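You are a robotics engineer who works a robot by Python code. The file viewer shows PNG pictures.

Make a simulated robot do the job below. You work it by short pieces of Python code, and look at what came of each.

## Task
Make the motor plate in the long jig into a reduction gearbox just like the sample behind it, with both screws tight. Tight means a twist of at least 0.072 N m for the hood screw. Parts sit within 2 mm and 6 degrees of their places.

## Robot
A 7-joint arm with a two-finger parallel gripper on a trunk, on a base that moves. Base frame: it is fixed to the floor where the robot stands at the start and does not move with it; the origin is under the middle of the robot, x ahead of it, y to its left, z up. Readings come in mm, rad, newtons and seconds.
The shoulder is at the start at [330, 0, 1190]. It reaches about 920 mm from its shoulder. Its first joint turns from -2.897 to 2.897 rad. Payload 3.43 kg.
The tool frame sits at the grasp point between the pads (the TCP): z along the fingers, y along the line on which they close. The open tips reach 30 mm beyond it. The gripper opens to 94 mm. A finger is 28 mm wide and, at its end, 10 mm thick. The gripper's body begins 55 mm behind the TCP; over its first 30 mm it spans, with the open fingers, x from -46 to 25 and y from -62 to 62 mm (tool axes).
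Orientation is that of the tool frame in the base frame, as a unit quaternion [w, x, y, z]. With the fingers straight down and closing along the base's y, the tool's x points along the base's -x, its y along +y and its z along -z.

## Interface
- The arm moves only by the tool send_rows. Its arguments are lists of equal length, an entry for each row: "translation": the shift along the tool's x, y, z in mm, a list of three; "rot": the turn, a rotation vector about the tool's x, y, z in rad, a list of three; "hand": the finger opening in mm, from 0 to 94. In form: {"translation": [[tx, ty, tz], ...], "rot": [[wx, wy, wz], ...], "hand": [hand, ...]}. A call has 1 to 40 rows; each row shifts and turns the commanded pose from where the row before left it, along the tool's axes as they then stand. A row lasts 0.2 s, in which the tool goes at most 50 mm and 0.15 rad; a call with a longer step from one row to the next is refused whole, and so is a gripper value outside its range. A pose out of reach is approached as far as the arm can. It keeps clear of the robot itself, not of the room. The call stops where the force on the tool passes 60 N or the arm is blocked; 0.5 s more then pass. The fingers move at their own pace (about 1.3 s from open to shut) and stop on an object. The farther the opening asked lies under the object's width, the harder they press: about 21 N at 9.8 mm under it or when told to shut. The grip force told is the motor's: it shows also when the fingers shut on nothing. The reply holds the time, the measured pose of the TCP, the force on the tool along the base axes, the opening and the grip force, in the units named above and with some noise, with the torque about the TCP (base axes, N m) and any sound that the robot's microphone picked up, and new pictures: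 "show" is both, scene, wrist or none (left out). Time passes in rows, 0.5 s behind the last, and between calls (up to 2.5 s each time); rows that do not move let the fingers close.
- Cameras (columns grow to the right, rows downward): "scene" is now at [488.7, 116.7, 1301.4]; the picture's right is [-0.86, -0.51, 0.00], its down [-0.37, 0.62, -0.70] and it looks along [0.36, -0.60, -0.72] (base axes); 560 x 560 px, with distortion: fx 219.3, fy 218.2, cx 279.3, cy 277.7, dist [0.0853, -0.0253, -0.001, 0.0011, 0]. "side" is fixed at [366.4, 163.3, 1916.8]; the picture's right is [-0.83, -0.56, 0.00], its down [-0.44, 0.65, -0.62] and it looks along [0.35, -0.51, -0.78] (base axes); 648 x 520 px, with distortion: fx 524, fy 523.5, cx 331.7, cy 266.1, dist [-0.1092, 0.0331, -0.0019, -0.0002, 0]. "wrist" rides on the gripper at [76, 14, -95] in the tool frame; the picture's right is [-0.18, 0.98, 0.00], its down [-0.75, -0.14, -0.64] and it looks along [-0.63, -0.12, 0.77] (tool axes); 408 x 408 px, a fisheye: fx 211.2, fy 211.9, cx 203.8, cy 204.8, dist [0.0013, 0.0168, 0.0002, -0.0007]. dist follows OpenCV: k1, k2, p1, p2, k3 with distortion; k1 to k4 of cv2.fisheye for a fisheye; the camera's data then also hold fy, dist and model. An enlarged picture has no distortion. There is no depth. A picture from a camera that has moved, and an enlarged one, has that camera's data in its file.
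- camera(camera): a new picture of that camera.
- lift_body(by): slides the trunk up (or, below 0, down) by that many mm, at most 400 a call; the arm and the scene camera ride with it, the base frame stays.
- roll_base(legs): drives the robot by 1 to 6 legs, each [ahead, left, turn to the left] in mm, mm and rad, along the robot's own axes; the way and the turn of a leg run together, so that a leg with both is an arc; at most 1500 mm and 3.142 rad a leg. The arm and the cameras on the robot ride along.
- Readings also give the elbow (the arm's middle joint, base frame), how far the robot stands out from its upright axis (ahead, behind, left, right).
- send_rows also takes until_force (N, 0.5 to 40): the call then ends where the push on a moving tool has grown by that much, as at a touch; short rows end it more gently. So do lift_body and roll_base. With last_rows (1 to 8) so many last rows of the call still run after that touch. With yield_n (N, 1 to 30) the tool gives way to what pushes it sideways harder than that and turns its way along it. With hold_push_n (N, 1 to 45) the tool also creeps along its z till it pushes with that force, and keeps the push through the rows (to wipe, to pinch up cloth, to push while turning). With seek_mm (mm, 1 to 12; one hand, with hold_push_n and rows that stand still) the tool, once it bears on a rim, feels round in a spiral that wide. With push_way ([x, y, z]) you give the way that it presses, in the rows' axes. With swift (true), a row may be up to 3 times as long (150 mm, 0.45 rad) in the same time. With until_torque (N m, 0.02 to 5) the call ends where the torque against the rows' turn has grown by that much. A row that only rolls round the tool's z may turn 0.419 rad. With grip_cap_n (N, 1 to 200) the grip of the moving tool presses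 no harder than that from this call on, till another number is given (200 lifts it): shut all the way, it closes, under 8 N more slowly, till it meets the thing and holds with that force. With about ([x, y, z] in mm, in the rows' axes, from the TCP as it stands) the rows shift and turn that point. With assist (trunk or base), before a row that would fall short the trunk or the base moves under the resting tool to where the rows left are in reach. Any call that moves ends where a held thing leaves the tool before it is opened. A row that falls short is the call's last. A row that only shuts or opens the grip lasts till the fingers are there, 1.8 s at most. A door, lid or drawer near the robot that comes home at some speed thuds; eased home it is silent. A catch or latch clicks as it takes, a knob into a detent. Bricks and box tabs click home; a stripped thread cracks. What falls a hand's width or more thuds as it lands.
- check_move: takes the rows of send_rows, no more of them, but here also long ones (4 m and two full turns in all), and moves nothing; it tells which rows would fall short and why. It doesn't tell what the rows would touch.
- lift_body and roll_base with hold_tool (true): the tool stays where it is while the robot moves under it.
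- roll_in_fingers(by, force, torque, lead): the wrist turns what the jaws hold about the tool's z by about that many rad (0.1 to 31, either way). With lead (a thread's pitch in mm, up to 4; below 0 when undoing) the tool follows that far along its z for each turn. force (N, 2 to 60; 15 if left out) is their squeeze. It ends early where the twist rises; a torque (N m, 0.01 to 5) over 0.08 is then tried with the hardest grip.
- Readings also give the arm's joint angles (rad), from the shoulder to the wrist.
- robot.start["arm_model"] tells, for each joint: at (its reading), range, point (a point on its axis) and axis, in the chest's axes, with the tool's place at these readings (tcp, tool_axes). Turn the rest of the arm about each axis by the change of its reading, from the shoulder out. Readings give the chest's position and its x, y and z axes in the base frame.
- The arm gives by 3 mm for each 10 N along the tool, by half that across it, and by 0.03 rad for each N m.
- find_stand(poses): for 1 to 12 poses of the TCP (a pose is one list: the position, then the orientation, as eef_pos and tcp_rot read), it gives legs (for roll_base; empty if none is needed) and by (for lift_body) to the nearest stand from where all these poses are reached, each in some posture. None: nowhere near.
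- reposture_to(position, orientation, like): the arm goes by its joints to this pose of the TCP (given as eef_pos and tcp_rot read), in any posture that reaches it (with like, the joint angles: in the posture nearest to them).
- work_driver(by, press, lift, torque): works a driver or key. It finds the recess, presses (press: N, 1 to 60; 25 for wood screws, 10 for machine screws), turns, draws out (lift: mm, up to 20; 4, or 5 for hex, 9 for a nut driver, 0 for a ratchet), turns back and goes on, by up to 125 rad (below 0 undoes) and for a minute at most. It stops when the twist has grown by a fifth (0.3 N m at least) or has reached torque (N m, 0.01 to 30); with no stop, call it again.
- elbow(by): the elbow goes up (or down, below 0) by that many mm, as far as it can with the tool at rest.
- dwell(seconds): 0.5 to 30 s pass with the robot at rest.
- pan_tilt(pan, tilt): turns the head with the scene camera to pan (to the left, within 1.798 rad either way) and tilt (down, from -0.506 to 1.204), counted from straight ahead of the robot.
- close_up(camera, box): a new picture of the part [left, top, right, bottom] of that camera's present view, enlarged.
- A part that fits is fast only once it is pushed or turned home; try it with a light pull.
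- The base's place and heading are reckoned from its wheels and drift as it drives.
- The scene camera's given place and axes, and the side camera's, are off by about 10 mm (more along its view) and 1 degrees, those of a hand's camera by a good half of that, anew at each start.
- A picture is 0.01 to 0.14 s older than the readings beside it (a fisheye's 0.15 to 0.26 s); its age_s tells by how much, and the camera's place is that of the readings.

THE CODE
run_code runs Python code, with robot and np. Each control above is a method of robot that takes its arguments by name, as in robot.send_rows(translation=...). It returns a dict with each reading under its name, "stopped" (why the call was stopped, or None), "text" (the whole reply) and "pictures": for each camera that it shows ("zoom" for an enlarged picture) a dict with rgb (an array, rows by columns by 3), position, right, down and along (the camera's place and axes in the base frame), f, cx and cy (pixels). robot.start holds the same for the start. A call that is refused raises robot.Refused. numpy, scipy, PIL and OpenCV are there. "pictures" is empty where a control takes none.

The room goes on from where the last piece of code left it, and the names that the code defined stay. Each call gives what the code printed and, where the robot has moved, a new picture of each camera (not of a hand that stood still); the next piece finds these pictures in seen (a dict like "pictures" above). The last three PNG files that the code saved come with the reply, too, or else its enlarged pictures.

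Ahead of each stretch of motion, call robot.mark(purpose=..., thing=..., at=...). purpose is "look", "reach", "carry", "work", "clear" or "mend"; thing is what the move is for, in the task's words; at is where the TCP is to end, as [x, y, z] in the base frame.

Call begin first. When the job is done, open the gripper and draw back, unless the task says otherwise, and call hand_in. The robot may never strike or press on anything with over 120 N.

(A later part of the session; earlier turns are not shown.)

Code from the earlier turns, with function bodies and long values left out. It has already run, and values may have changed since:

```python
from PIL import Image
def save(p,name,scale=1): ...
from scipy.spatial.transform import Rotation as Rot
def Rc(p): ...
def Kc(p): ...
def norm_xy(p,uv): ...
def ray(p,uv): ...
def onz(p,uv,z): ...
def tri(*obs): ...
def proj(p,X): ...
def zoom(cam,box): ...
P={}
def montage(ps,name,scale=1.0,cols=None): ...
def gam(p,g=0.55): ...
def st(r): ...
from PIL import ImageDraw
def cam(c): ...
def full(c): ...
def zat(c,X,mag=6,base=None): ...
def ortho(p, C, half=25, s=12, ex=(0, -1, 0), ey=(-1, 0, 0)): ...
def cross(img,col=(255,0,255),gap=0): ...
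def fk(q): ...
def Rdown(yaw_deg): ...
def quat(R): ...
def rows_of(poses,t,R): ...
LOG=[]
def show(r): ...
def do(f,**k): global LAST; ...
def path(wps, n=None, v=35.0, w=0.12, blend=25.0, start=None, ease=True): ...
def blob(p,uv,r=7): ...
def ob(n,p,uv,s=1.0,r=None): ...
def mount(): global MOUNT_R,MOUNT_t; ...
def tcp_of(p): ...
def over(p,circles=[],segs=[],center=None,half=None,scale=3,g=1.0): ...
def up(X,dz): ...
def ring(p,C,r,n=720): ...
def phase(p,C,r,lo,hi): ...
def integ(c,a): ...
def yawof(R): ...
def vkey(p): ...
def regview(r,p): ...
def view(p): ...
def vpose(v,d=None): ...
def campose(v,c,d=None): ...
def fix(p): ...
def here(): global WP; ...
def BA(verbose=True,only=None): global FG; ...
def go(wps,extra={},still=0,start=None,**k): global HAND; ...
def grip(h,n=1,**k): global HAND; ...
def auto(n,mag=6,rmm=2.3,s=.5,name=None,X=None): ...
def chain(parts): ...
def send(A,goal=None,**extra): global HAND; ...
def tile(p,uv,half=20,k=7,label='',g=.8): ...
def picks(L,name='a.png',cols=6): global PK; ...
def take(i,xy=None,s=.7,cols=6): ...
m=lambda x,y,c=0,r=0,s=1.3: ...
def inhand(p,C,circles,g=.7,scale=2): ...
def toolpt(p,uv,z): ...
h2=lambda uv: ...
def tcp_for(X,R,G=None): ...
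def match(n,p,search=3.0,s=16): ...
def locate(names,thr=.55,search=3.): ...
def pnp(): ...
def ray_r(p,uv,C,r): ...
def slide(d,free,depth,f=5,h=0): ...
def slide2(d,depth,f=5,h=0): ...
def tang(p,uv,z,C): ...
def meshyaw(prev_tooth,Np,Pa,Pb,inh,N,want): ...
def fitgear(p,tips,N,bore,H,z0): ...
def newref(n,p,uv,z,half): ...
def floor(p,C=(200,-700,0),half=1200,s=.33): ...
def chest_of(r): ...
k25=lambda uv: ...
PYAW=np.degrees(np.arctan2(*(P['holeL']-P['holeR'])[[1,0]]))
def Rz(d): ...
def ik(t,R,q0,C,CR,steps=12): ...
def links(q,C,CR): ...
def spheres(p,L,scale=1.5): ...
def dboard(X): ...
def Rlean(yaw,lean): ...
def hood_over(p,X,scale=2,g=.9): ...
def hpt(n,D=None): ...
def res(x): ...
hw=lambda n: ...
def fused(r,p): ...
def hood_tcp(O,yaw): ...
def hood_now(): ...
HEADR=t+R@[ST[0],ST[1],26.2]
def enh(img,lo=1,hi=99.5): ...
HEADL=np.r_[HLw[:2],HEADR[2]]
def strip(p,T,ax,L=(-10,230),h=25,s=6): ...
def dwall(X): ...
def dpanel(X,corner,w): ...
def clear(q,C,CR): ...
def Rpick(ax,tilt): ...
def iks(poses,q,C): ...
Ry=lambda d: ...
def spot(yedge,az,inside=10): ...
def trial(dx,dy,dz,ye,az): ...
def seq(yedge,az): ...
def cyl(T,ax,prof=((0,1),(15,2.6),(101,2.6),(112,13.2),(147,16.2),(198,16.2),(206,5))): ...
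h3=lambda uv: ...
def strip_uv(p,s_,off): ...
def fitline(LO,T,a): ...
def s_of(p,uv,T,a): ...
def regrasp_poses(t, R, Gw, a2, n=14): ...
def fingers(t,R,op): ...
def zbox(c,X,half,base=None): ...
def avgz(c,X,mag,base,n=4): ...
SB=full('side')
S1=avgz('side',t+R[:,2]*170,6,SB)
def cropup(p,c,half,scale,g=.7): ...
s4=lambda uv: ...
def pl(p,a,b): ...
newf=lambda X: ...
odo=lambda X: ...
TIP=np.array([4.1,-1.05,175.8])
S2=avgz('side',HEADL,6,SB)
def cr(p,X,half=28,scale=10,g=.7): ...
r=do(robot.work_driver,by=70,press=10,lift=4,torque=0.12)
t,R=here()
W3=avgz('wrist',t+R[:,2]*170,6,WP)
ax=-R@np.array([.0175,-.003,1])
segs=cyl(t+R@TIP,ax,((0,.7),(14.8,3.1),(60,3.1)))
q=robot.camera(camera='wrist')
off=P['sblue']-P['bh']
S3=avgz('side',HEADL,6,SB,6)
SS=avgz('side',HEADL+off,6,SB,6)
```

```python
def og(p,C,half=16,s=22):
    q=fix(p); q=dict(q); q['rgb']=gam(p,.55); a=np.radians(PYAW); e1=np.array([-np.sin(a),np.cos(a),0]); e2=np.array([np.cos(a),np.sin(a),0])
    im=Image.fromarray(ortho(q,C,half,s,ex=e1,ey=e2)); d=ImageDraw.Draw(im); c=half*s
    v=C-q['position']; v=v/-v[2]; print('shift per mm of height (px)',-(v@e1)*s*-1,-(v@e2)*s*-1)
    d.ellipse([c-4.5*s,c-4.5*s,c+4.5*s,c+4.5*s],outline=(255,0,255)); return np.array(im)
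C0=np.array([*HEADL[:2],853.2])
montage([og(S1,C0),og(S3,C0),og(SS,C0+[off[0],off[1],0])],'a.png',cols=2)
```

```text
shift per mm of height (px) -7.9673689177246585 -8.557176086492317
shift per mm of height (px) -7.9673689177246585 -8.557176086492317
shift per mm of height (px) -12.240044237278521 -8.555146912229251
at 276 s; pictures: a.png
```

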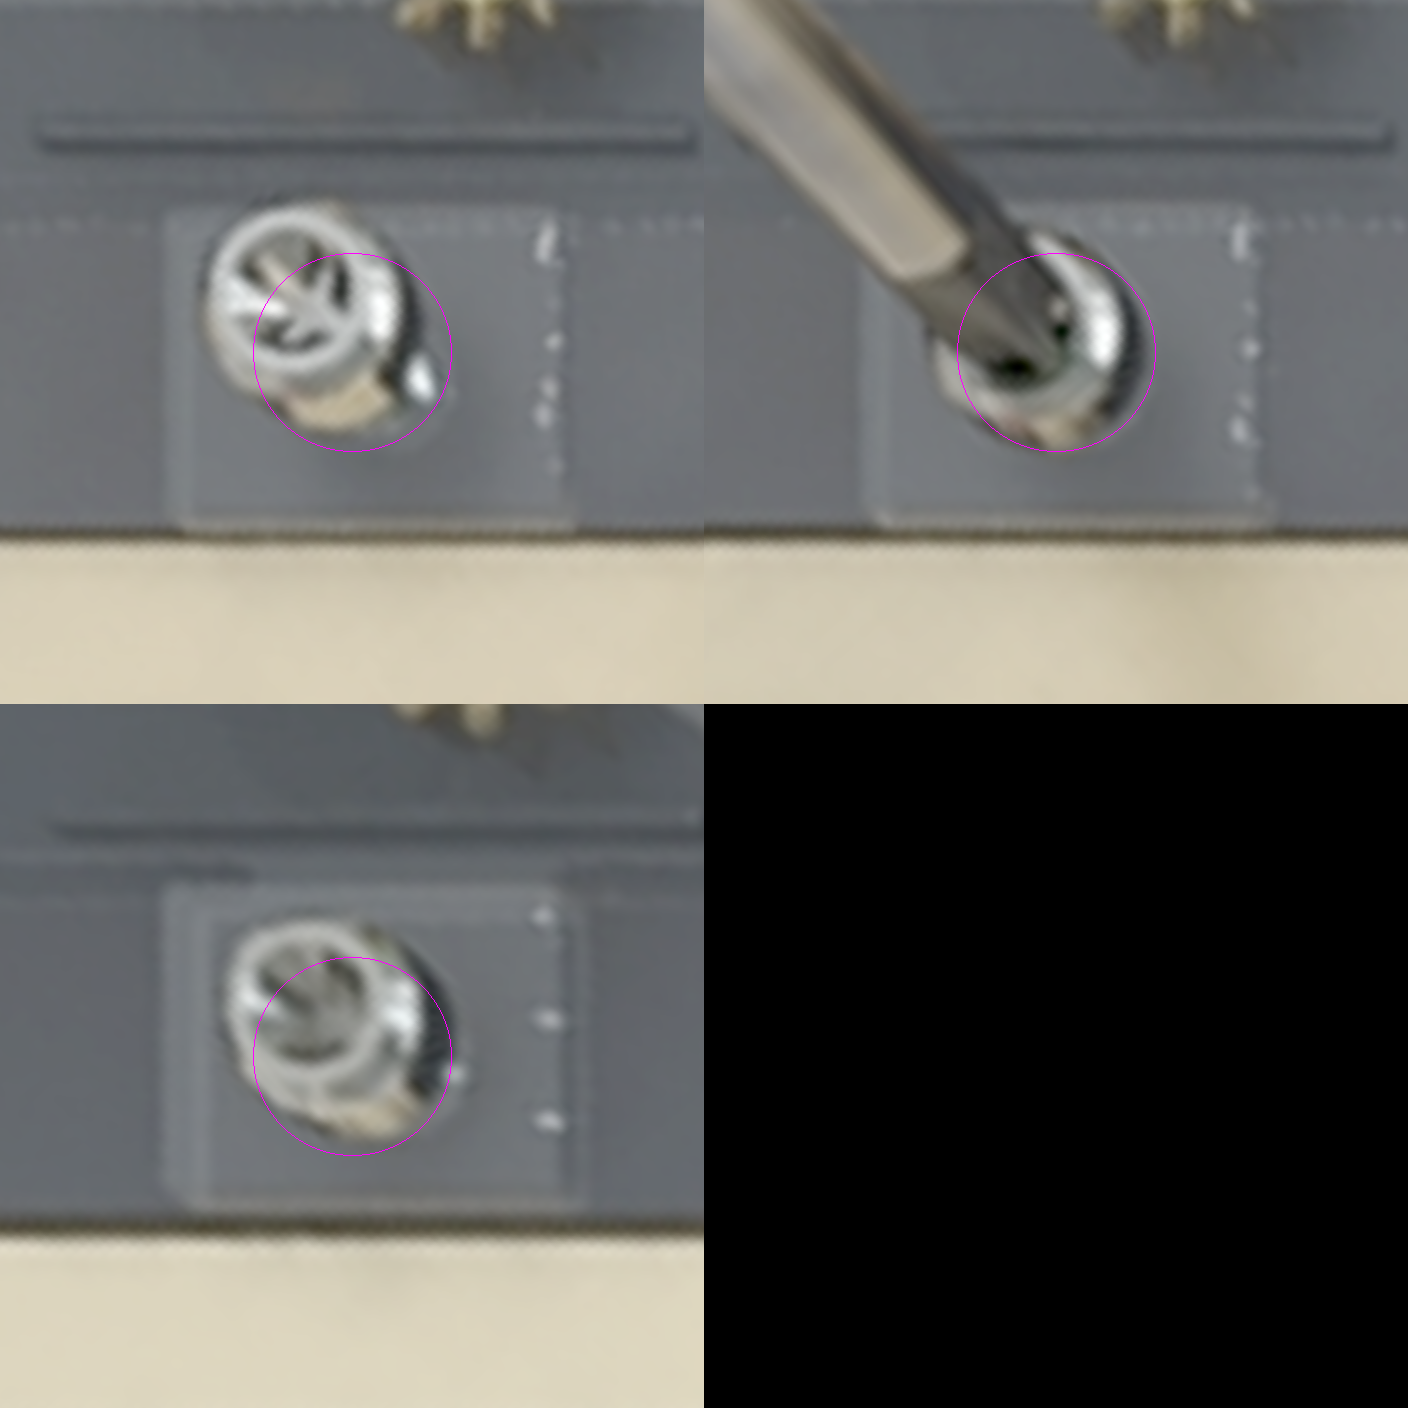

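```python
print([r_['ft_torque'] for r_ in LOG[-8:]])
t,R=here(); y0=yawof(R); w=R.T@[0,0,-1.]
robot.mark(purpose='work',thing='near hood screw, check that it is tight',at=odo(t))
rots=[[0,0,0]]*3+[list(map(float,w*.02))]*16
r=do(robot.send_rows,translation=[[0,0,0]]*len(rots),rot=rots,hand=[0]*len(rots),hold_push_n=9,until_torque=0.10,about=[float(x) for x in TIP]); print(r['text'])
t,R=here(); print(t,yawof(R)-y0,R[:,2]*1000,'tip',t+R@TIP-HEADL)
```

```text
[[0.0, -0.01, -0.03], [0.01, -0.03, -0.01], [0.01, -0.01, -0.02], [0.01, 0.02, 0.04], [-0.01, 0.0, 0.02], [0.01, -0.01, 0.01], [0.01, -0.01, 0.01], [0.01, -0.02, 0.03]]
t 278.2 pos [ 717.6 -291.8 1029.7] yaw 129.6 z [    5.    -9. -1000.] F [-0.2, -0.1, 1.0] T [0.0, -0.02, 0.01] open 33.4 grip 21.3 stopped stopped in row 11: the torque grew by the amount asked; the commanded pose is now the measured one
    joints allow a turn about the tool's z of [3.665, -2.269]
    stopped in row 11 the torque grew by the amount asked; the commanded pose is now the measured one
time: 278.2
eef_pos: [717.6, -291.8, 1029.7]
tcp_rot: [0.004, 0.426, 0.905, -0.003]
wrist_force: [-0.2, -0.1, 1.0]
ft_torque: [0.0, -0.02, 0.01]
opening: 33.4
finger_force: 21.3
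joint angles: [-0.209, 1.618, 1.503, 1.876, -1.632, -1.614, -0.787]
elbow: [775.1, 32.8, 1217.7]
joints allow a turn about the tool's z of: [3.665, -2.269]
trunk travel left (down, up): [-392.0, 218.0]
robot x, y, heading: [76.7, -10.6, 0.001]
stands out: [780.0, 450.0, 304.0, 335.0]
chest position: [405.7, -8.6, 1194.9]
chest axes: [[1.0, 0.0032, -0.0002], [-0.0032, 1.0, 0.0], [0.0002, 0.0, 1.0]]
head pan, tilt: [-1.035, 0.799]
stopped in row 11: the torque grew by the amount asked; the commanded pose is now the measured one
[ 720.75 -296.13 1030.58] -7.080066366718114 [   5.01   -8.33 -999.95] tip [-0.76  0.39 -6.15]
at 278 s; pictures: scene, wrist, side
```

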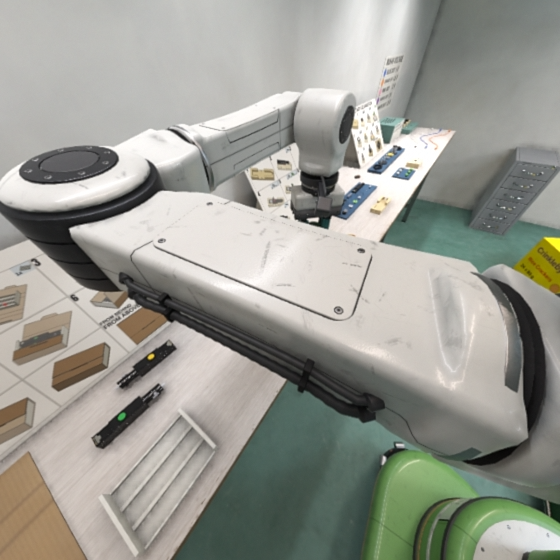

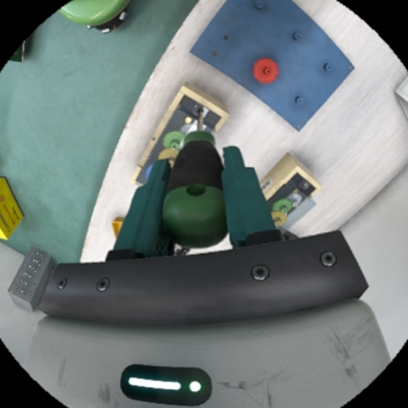

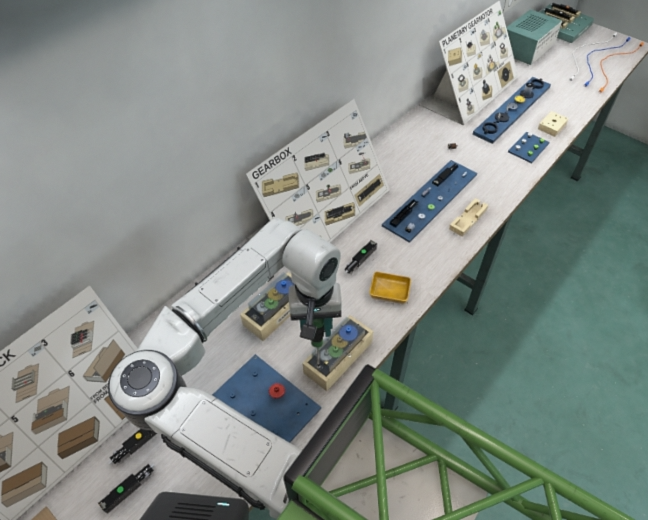

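```python
t,R=locate(['plA','plB','plC','jsN'],search=3)
W4=avgz('wrist',t+R[:,2]*170,6,WP); S4=avgz('side',HEADL,6,SB)
ax=-R@np.array([.0175,-.003,1]); segs=cyl(t+R@TIP,ax,((0,.7),(14.8,3.1),(60,3.1)))
RING=t+R@TIP+ax*14.8
montage([over(W4,segs=segs,scale=8,center=RING,half=330,g=.6),over(S4,segs=segs,scale=8,center=RING,half=330,g=.6)],'a.png')
WR=avgz('wrist',HEADR,6,WP); SR=avgz('side',HEADR,6,SB)
montage([og(WR,HEADR,12,28),og(SR,HEADR,12,28)],'b.png')
```

```text
plA score 0.86 [-0.6   0.57  0.  ]
    plB score 0.87 [-0.62  0.18  0.  ]
    plC score 0.73 [0.17 0.65 0.  ]
    jsN score 0.80 [-0.31  0.23  0.  ]
    pose corr [ 0.34 -0.22  0.31] [-0.39 -0.4  -1.74] res [ 0.   1.   1.  -0.1 -1.5  0.   0.3 -0.5]
shift per mm of height (px) -3.715607268149359 -21.75343755784115
shift per mm of height (px) -10.219757385669736 -14.728494059505282
at 278 s; pictures: a.png, b.png
```

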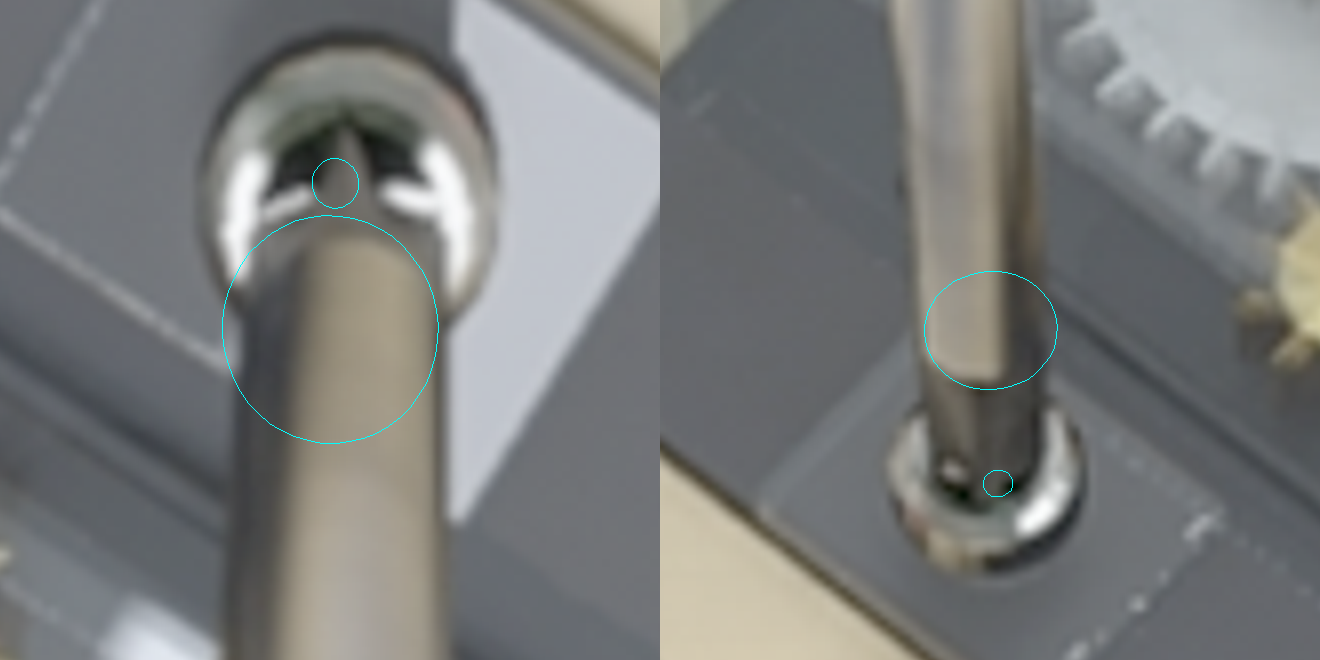

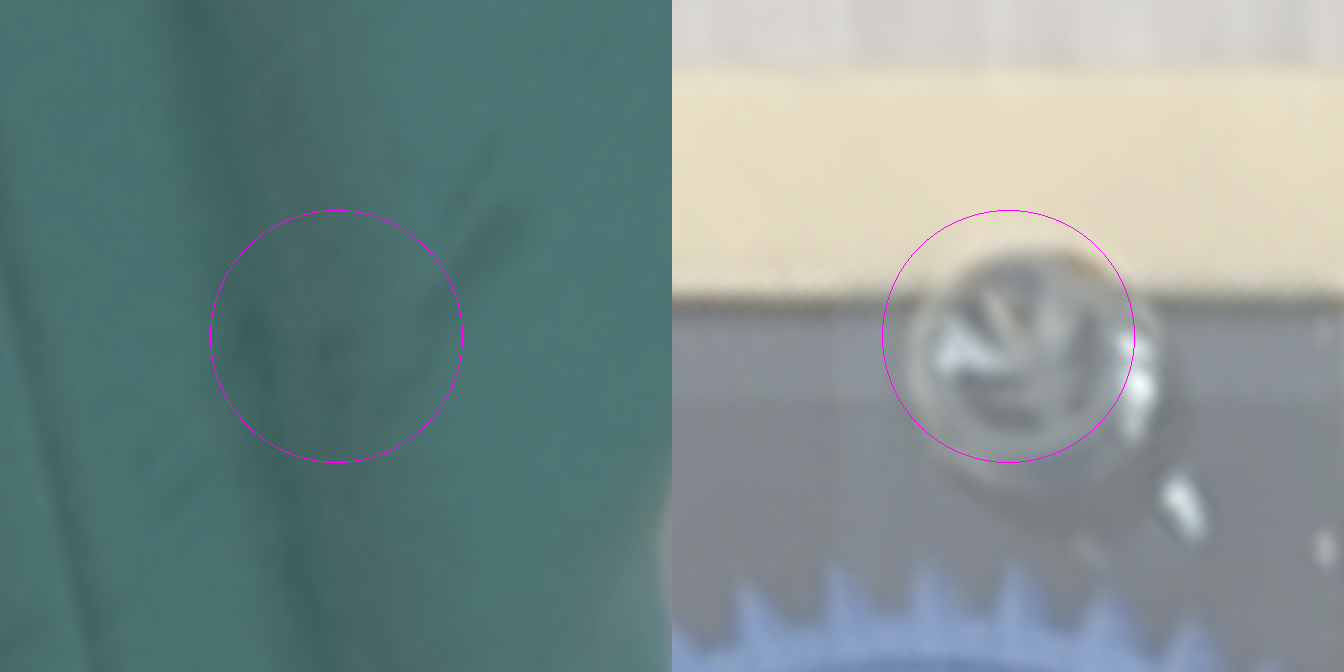

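```python
uw=proj(fix(W4),RING)[0]+np.array([14,15])/8; us=proj(fix(S4),RING)[0]+np.array([-8,-10])/8
X,e=tri((fix(W4),uw),(fix(S4),us)); print(R.T@(X-t),e)
TIP=np.array([3.7,-0.65,175.6])
Rg=Rdown(160); goal=up(HEADR,6)+[0,0,0]-Rg@TIP
robot.mark(purpose='carry',thing='screwdriver to the far hood screw',at=odo(goal))
top=goal+[0,-.5,34]
a1=path([(t+[0,1,55],R,0),(top+[0,-1,9],Rg,0),(top+[0,0,-9],Rg,0)],start=(t,R),v=22,blend=22)
a2_=path([(goal,Rg,0)],start=(top+[0,0,-9],Rg),n=4,ease=False)
A={k:a1[k]+a2_[k]+([[0,0,0]]*2 if k!='hand' else [0,0]) for k in a1}
tt,RR=t.copy(),R.copy()
for T_,W_ in zip(A['translation'],A['rot']):
    tt=tt+RR@T_; RR=RR@Rot.from_rotvec(W_).as_matrix(); print('tip',np.round(tt+RR@TIP,1))
print(robot.check_move(**A)['text'])
```

```text
[  3.44  -0.67 160.72] [0.01 0.01]
tip [ 719.2 -295.3  861.2]
tip [ 719.2 -295.1  873. ]
tip [ 719.2 -294.9  890.7]
tip [ 718.6 -300.6  905.4]
tip [ 717.1 -316.3  910.2]
tip [ 715.1 -337.   910.1]
tip [ 713.1 -357.6  910.1]
tip [ 711.1 -378.3  910. ]
tip [ 709.2 -399.1  910. ]
tip [ 707.2 -419.8  909.9]
tip [ 705.7 -435.1  907.5]
tip [ 705.5 -436.7  897.8]
tip [ 705.5 -436.3  891.9]
tip [ 705.5 -436.2  885.6]
tip [ 705.5 -436.1  879.4]
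tip [ 705.5 -436.   873.1]
tip [ 705.5 -435.8  866.9]
tip [ 705.5 -435.8  866.9]
tip [ 705.5 -435.8  866.9]
every row is in reach
at 278 s; pictures: scene, wrist, side
```

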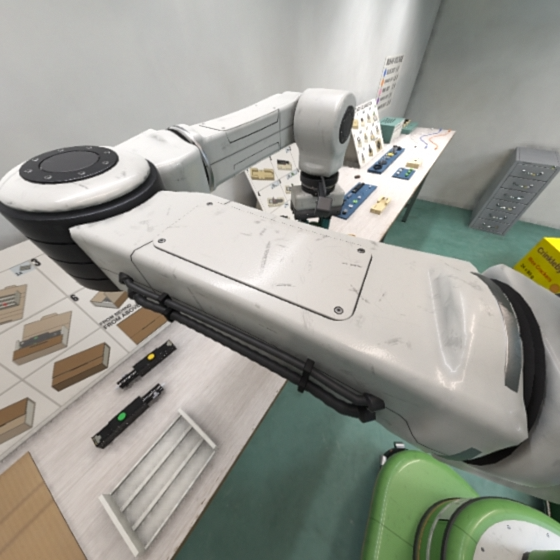

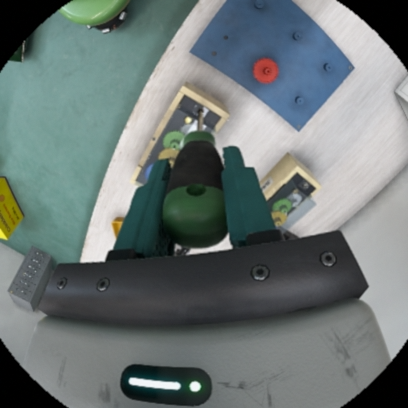

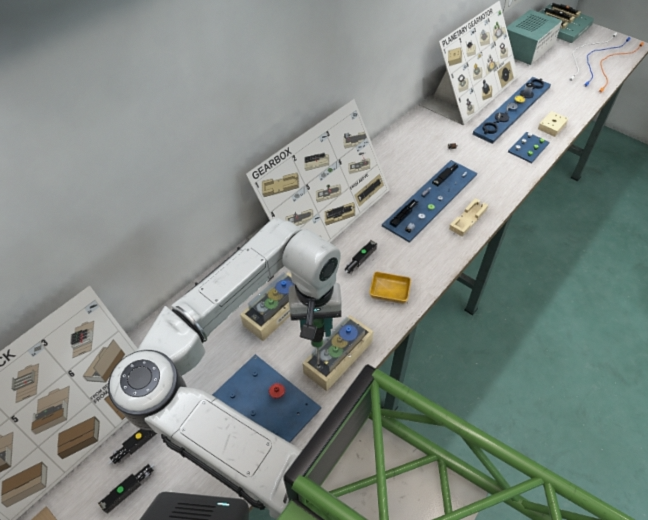

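```python
r=send(A,goal)
t,R=locate(['plB','plC','plD','jsN','jsF','bh'],search=3)
W2=avgz('wrist',t+R[:,2]*170,6,WP); S2=avgz('side',t+R[:,2]*170,6,SB)
print('tip',t+R@TIP,t+R@TIP-HEADR,R[:,2]*1000)
def tipview(H,name='a.png',scale=7):
    global W2,S2
    t,R=vpose(view(WP)); W2=avgz('wrist',t+R[:,2]*170,6,WP); S2=avgz('side',H,6,SB)
    ax=-R@np.array([.016,-.002,1]); segs=cyl(t+R@TIP,ax,((0,.7),(14.8,3.0),(60,3.0)))
    montage([over(W2,segs=segs,circles=[(H,4.5)],scale=scale,center=H,half=330,g=.7),over(S2,segs=segs,circles=[(H,4.5)],scale=scale,center=H,half=330,g=.7)],name)
tipview(HEADR)
```

```text
t 282.4 pos [ 706.1 -432.6 1042.6] yaw 160.3 z [    2.    -0. -1000.] F [-1.2, -0.4, -1.0] T [0.02, -0.01, 0.0] open 33.4 grip 20.3 stopped None
    mean force [0.28, -0.18, -0.97]
    joints allow a turn about the tool's z of [4.189, -1.745]
   fused [ 708.46 -436.7  1043.28] yaw 160.10 z [    3.     1. -1000.] [-0.77 -0.22  0.79]
    plB score 0.84 [-0.73 -0.45  0.  ]
    plC score 0.94 [-0.4  -0.32  0.  ]
    plD score 0.63 [-0.38 -0.38  0.  ]
    jsN score 0.63 [-0.38 -0.36  0.  ]
    jsF score 0.44 [-0.39 -0.3   0.  ]
    bh score 0.87 [-0.34 -0.36  0.  ]
    pose corr [ 0.31  0.29 -0.02] [ 0.31 -0.39 -0.43] res [ 0.5  0.8 -0.1  0.2  0.2 -0.1 -0.1 -0.2  0.  -0.3]
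tip [ 705.61 -435.57  867.65] [0.09 0.26 6.76] [   3.12    1.11 -999.99]
at 282 s; pictures: scene, wrist, side, a.png
```

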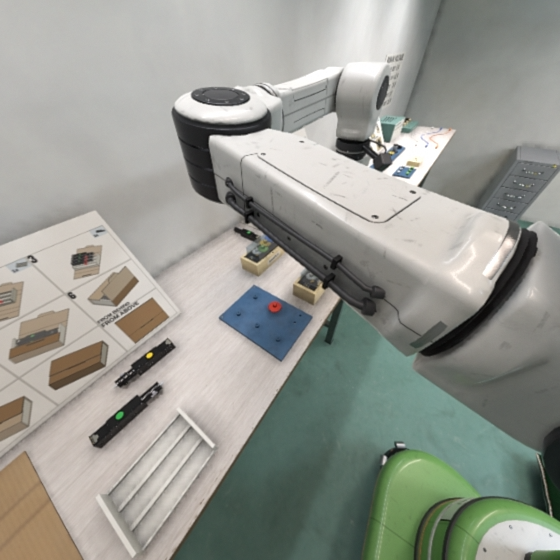

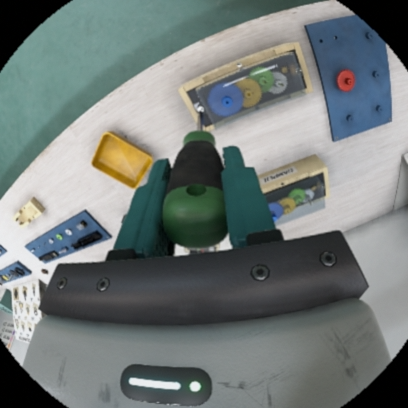

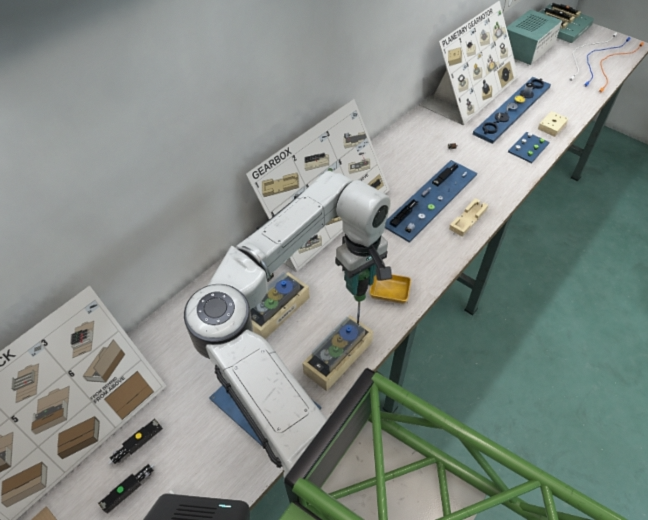

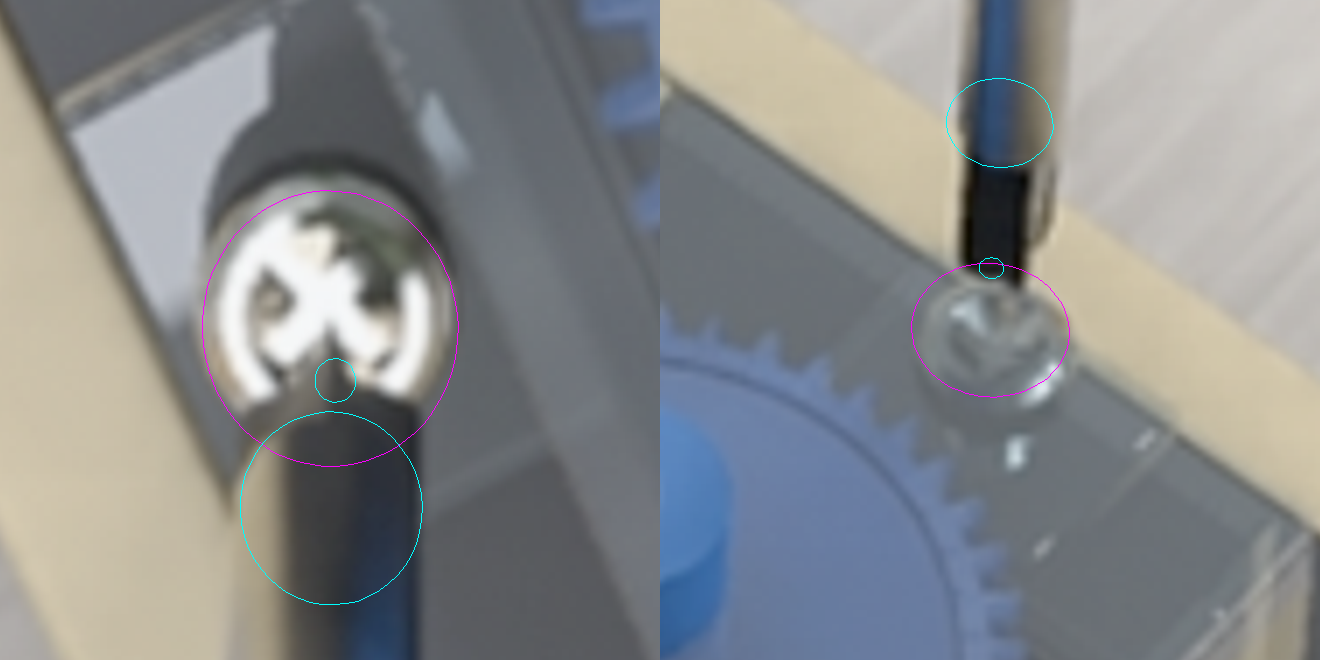

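```python
SR0=S2
robot.mark(purpose='work',thing='far hood screw',at=odo(t+[0,0,-13]))
r=do(robot.work_driver,by=70,press=10,lift=4,torque=0.12); print(r['text'])
t,R=here(); print(t,yawof(R),R[:,2]*1000,'tip',t+R@TIP-HEADR)
tipview(HEADR)
montage([cr(SR0,HEADR),cr(S2,HEADR)],'b.png')
```

```text
t 338.0 pos [ 702.7 -430.2 1038.9] yaw -35.7 z [  -17.    12. -1000.] F [-0.3, -0.1, -0.1] T [0.0, 0.02, 0.04] open 33.4 grip 21.6 stopped None
    turned 11.484
time: 338.0
eef_pos: [702.7, -430.2, 1038.9]
tcp_rot: [-0.003, 0.952, -0.307, -0.01]
wrist_force: [-0.3, -0.1, -0.1]
ft_torque: [0.0, 0.02, 0.04]
opening: 33.4
finger_force: 21.6
joint angles: [0.195, 1.506, 1.349, 1.487, -1.504, -1.794, 2.098]
elbow: [764.7, -115.6, 1177.5]
trunk travel left (down, up): [-384.0, 226.0]
robot x, y, heading: [76.7, -10.6, 0.001]
stands out: [769.0, 450.0, 304.0, 507.0]
chest position: [405.4, -9.1, 1190.2]
chest axes: [[1.0, 0.0032, -0.0002], [-0.0032, 1.0, 0.0001], [0.0002, -0.0001, 1.0]]
head pan, tilt: [-1.035, 0.799]
turned: 11.484
[ 705.41 -434.71 1037.69] -35.92384409039606 [ -18.16   10.79 -999.78] tip [0.07 1.36 1.15]
at 338 s; pictures: scene, wrist, side, a.png, b.png
```

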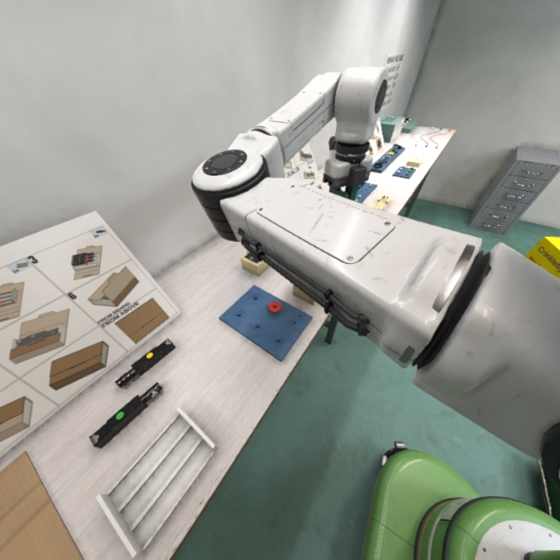

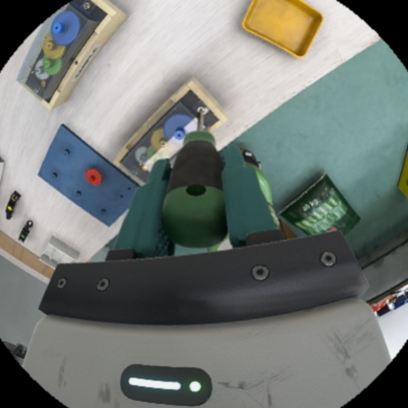

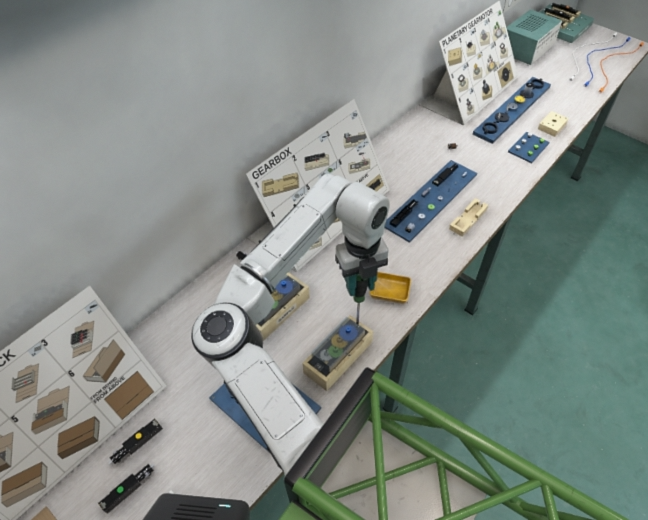

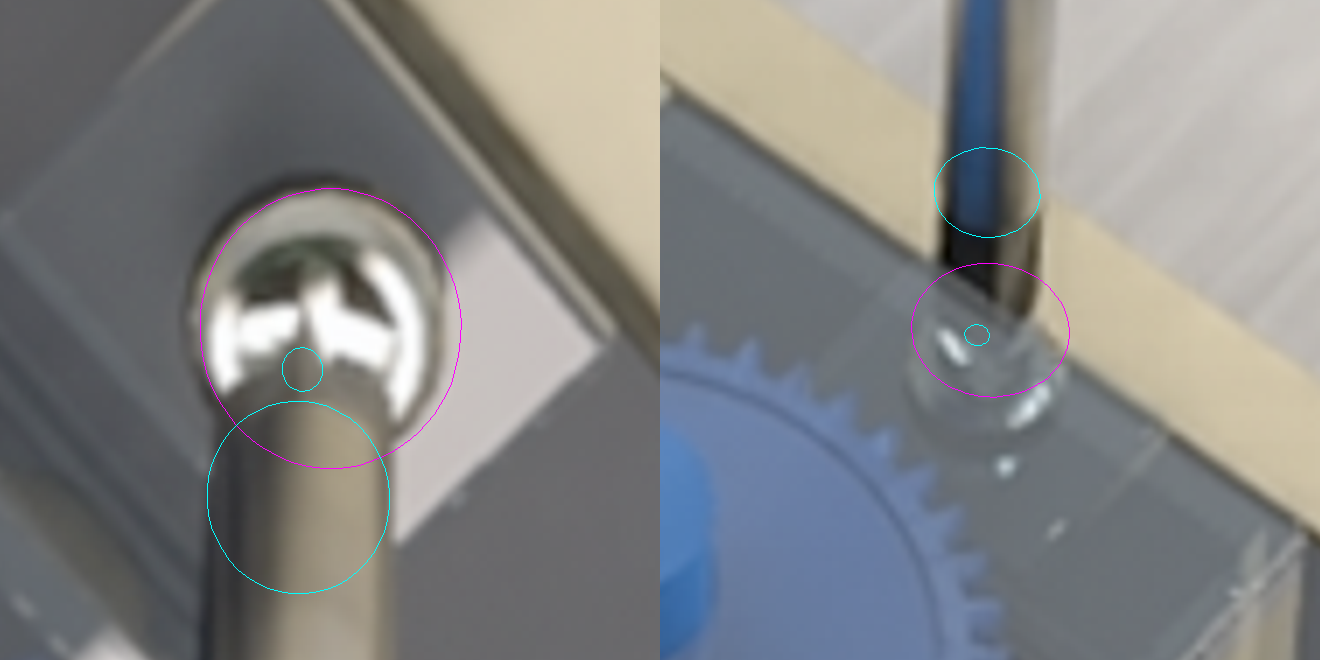

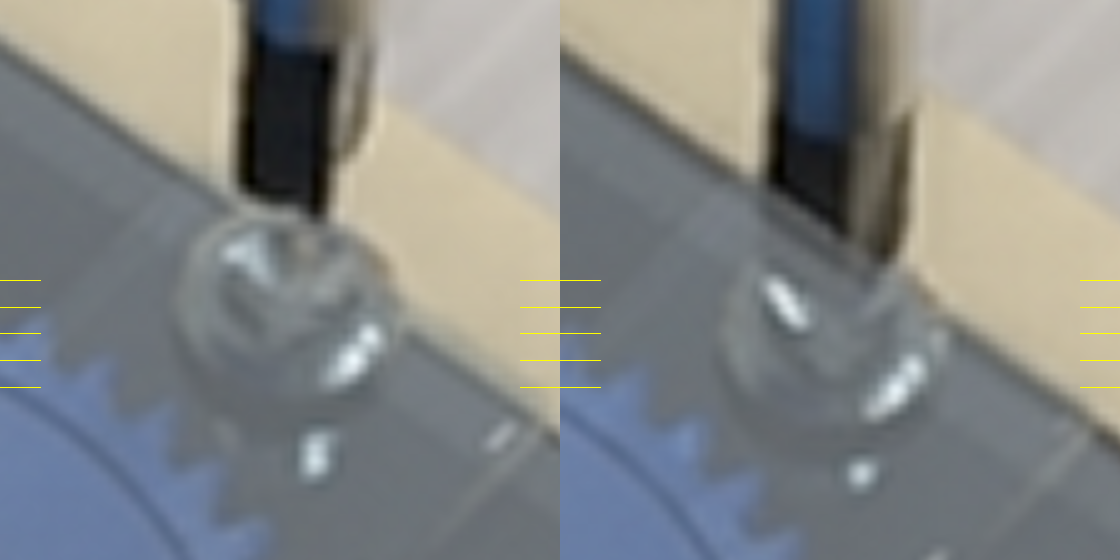

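```python
SR1=S2
r=do(robot.work_driver,by=70,press=10,lift=4,torque=0.12); print(r['text'])
t,R=here(); print(t,yawof(R),R[:,2]*1000,'tip',t+R@TIP-HEADR)
tipview(HEADR)
montage([cr(SR0,HEADR),cr(SR1,HEADR),cr(S2,HEADR)],'b.png')
```

```text
t 384.7 pos [ 702.9 -429.6 1030.8] yaw 101.9 z [    5.   -19. -1000.] F [-0.1, -0.5, 1.3] T [0.02, 0.0, 0.04] open 33.4 grip 20.8 stopped the twist has grown
    turned 13.648
time: 384.7
eef_pos: [702.9, -429.6, 1030.8]
tcp_rot: [0.008, 0.63, 0.776, -0.006]
wrist_force: [-0.1, -0.5, 1.3]
ft_torque: [0.02, 0.0, 0.04]
opening: 33.4
finger_force: 20.8
joint angles: [0.182, 1.491, 1.354, 1.52, -1.471, -1.765, -0.312]
elbow: [764.1, -110.0, 1172.0]
trunk travel left (down, up): [-387.0, 223.0]
robot x, y, heading: [76.7, -10.6, 0.001]
stands out: [768.0, 450.0, 304.0, 471.0]
chest position: [405.6, -9.0, 1192.2]
chest axes: [[1.0, 0.0032, -0.0002], [-0.0032, 1.0, 0.0], [0.0002, 0.0, 1.0]]
head pan, tilt: [-1.035, 0.799]
turned: 13.648
stopped: the twist has grown
[ 705.19 -434.93 1030.97] 101.58540529449336 [   5.47  -19.08 -999.8 ] tip [-0.75  1.03 -5.56]
at 385 s; pictures: scene, wrist, side, a.png, b.png
```

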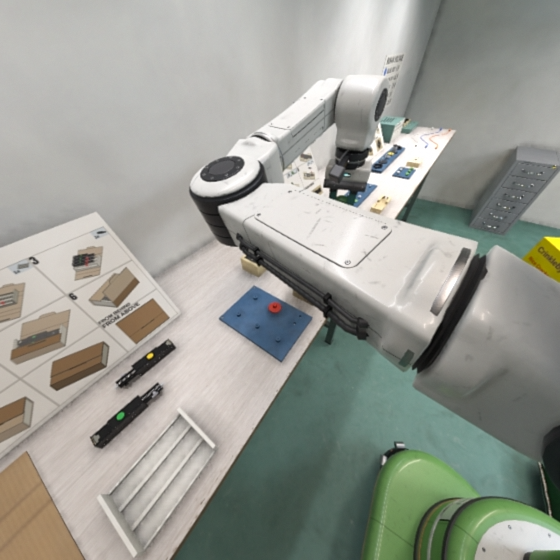

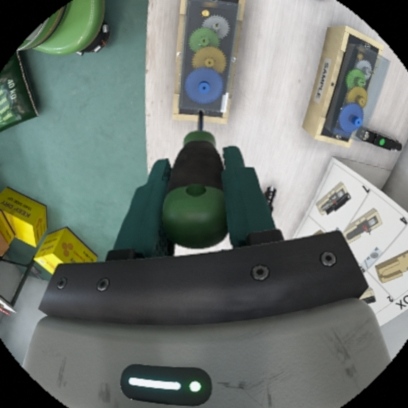

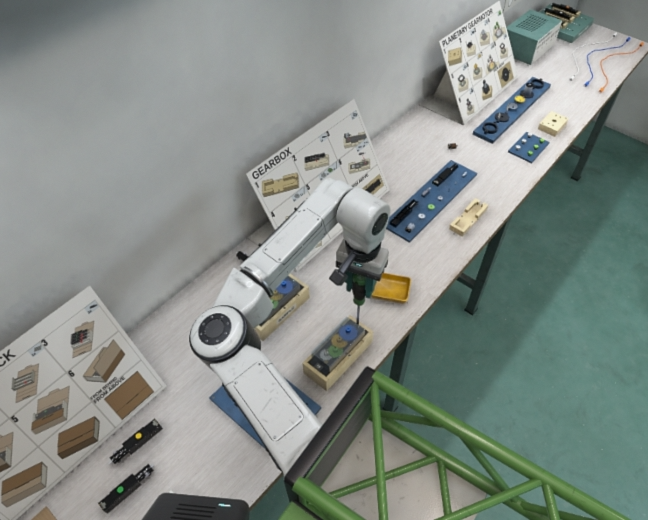

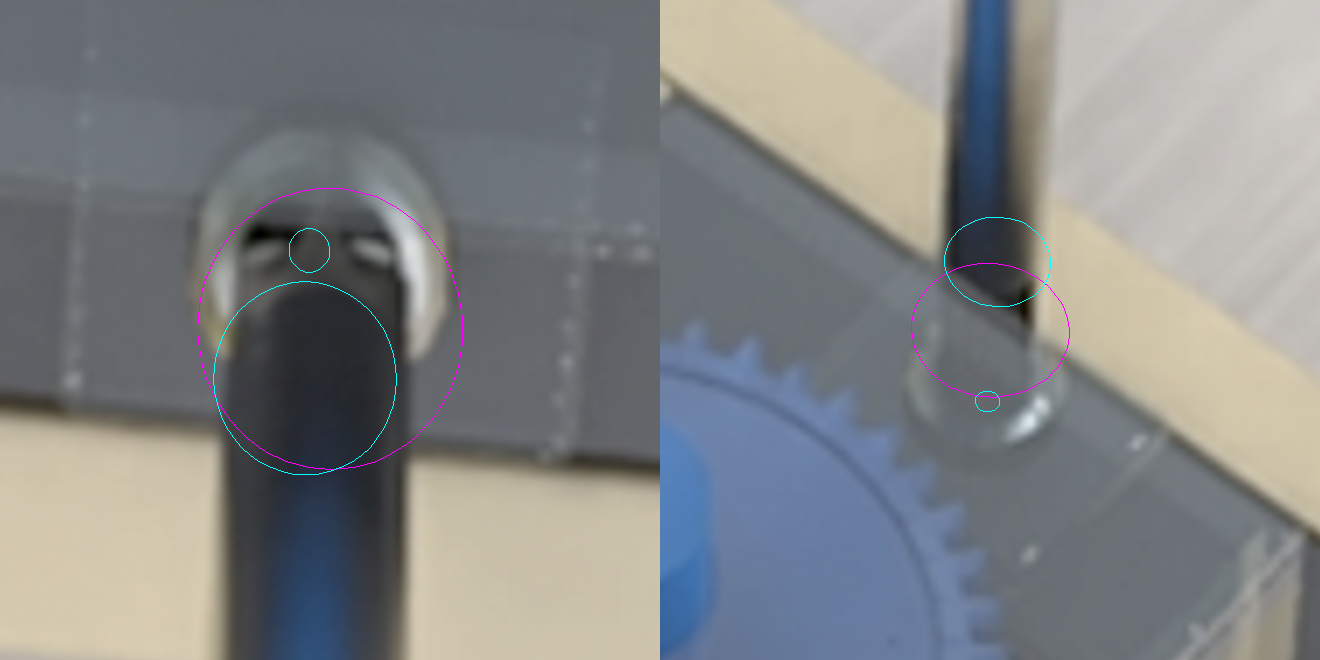

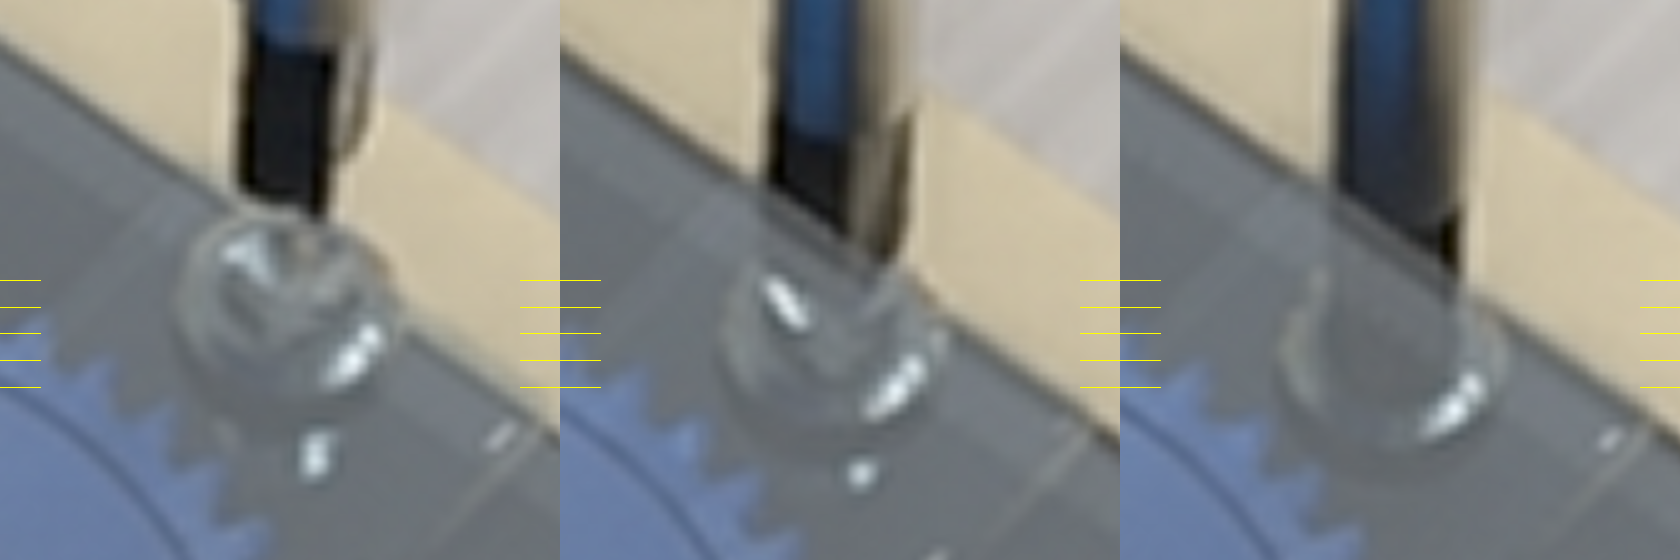

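```python
t,R=here(); y0=yawof(R); w=R.T@[0,0,-1.]
robot.mark(purpose='work',thing='far hood screw, check that it is tight',at=odo(t))
rots=[[0,0,0]]*3+[list(map(float,w*.02))]*16
r=do(robot.send_rows,translation=[[0,0,0]]*len(rots),rot=rots,hand=[0]*len(rots),hold_push_n=9,until_torque=0.10,about=[float(x) for x in TIP]); print(r['text'])
t,R=here(); print(t,yawof(R)-y0,R[:,2]*1000,'tip',t+R@TIP-HEADR)
t,R=locate(['plA','plB','plC','plD','jsN','jsF','bh'],search=3)
tipview(HEADR)
A=zat('wrist',t+R[:,2]*0,3,WP); save(over(A,segs=cyl(t+R@[0,0,177],-R[:,2])+fingers(t,R,33.4),scale=2,g=.55),'b.png')
```

```text
t 387.1 pos [ 704.3 -431.4 1029.7] yaw 96.5 z [   -0.   -18. -1000.] F [-1.0, -0.4, 0.9] T [0.0, -0.01, 0.02] open 33.4 grip 21.0 stopped stopped in row 10: the torque grew by the amount asked; the commanded pose is now the measured one
    joints allow a turn about the tool's z of [3.142, -2.793]
    stopped in row 10 the torque grew by the amount asked; the commanded pose is now the measured one
time: 387.1
eef_pos: [704.3, -431.4, 1029.7]
tcp_rot: [0.006, 0.666, 0.746, -0.007]
wrist_force: [-1.0, -0.4, 0.9]
ft_torque: [0.0, -0.01, 0.02]
opening: 33.4
finger_force: 21.0
joint angles: [0.182, 1.489, 1.351, 1.515, -1.473, -1.766, -0.211]
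elbow: [764.4, -110.5, 1169.8]
joints allow a turn about the tool's z of: [3.142, -2.793]
trunk travel left (down, up): [-387.0, 223.0]
robot x, y, heading: [76.7, -10.6, 0.001]
stands out: [769.0, 450.0, 304.0, 471.0]
chest position: [405.6, -9.0, 1192.3]
chest axes: [[1.0, 0.0032, -0.0002], [-0.0032, 1.0, 0.0001], [0.0002, -0.0001, 1.0]]
head pan, tilt: [-1.035, 0.799]
stopped in row 10: the torque grew by the amount asked; the commanded pose is now the measured one
[ 705.87 -435.63 1030.9 ] -5.483921496456901 [  -0.32  -18.47 -999.83] tip [-0.75  0.56 -5.63]
    plA score 0.00 None
    plB score 0.78 [-0.7  -2.21  0.  ]
    plC score 0.88 [-0.24  0.03  0.  ]
    plD score 0.90 [-0.24 -0.16  0.  ]
    jsN score 0.80 [-0.41 -0.2   0.  ]
    jsF score 0.38 [-0.27 -0.32  0.  ]
    bh score 0.88 [0.44 0.56 0.  ]
    pose corr [0.14 0.08 1.53] [ 1.88 -0.65 -0.85] res [  0.8 -10.1   1.    0.2  -0.6  -1.1   1.4   1.2  -3.2   4.6]
at 387 s; pictures: scene, wrist, side, a.png, b.png
```

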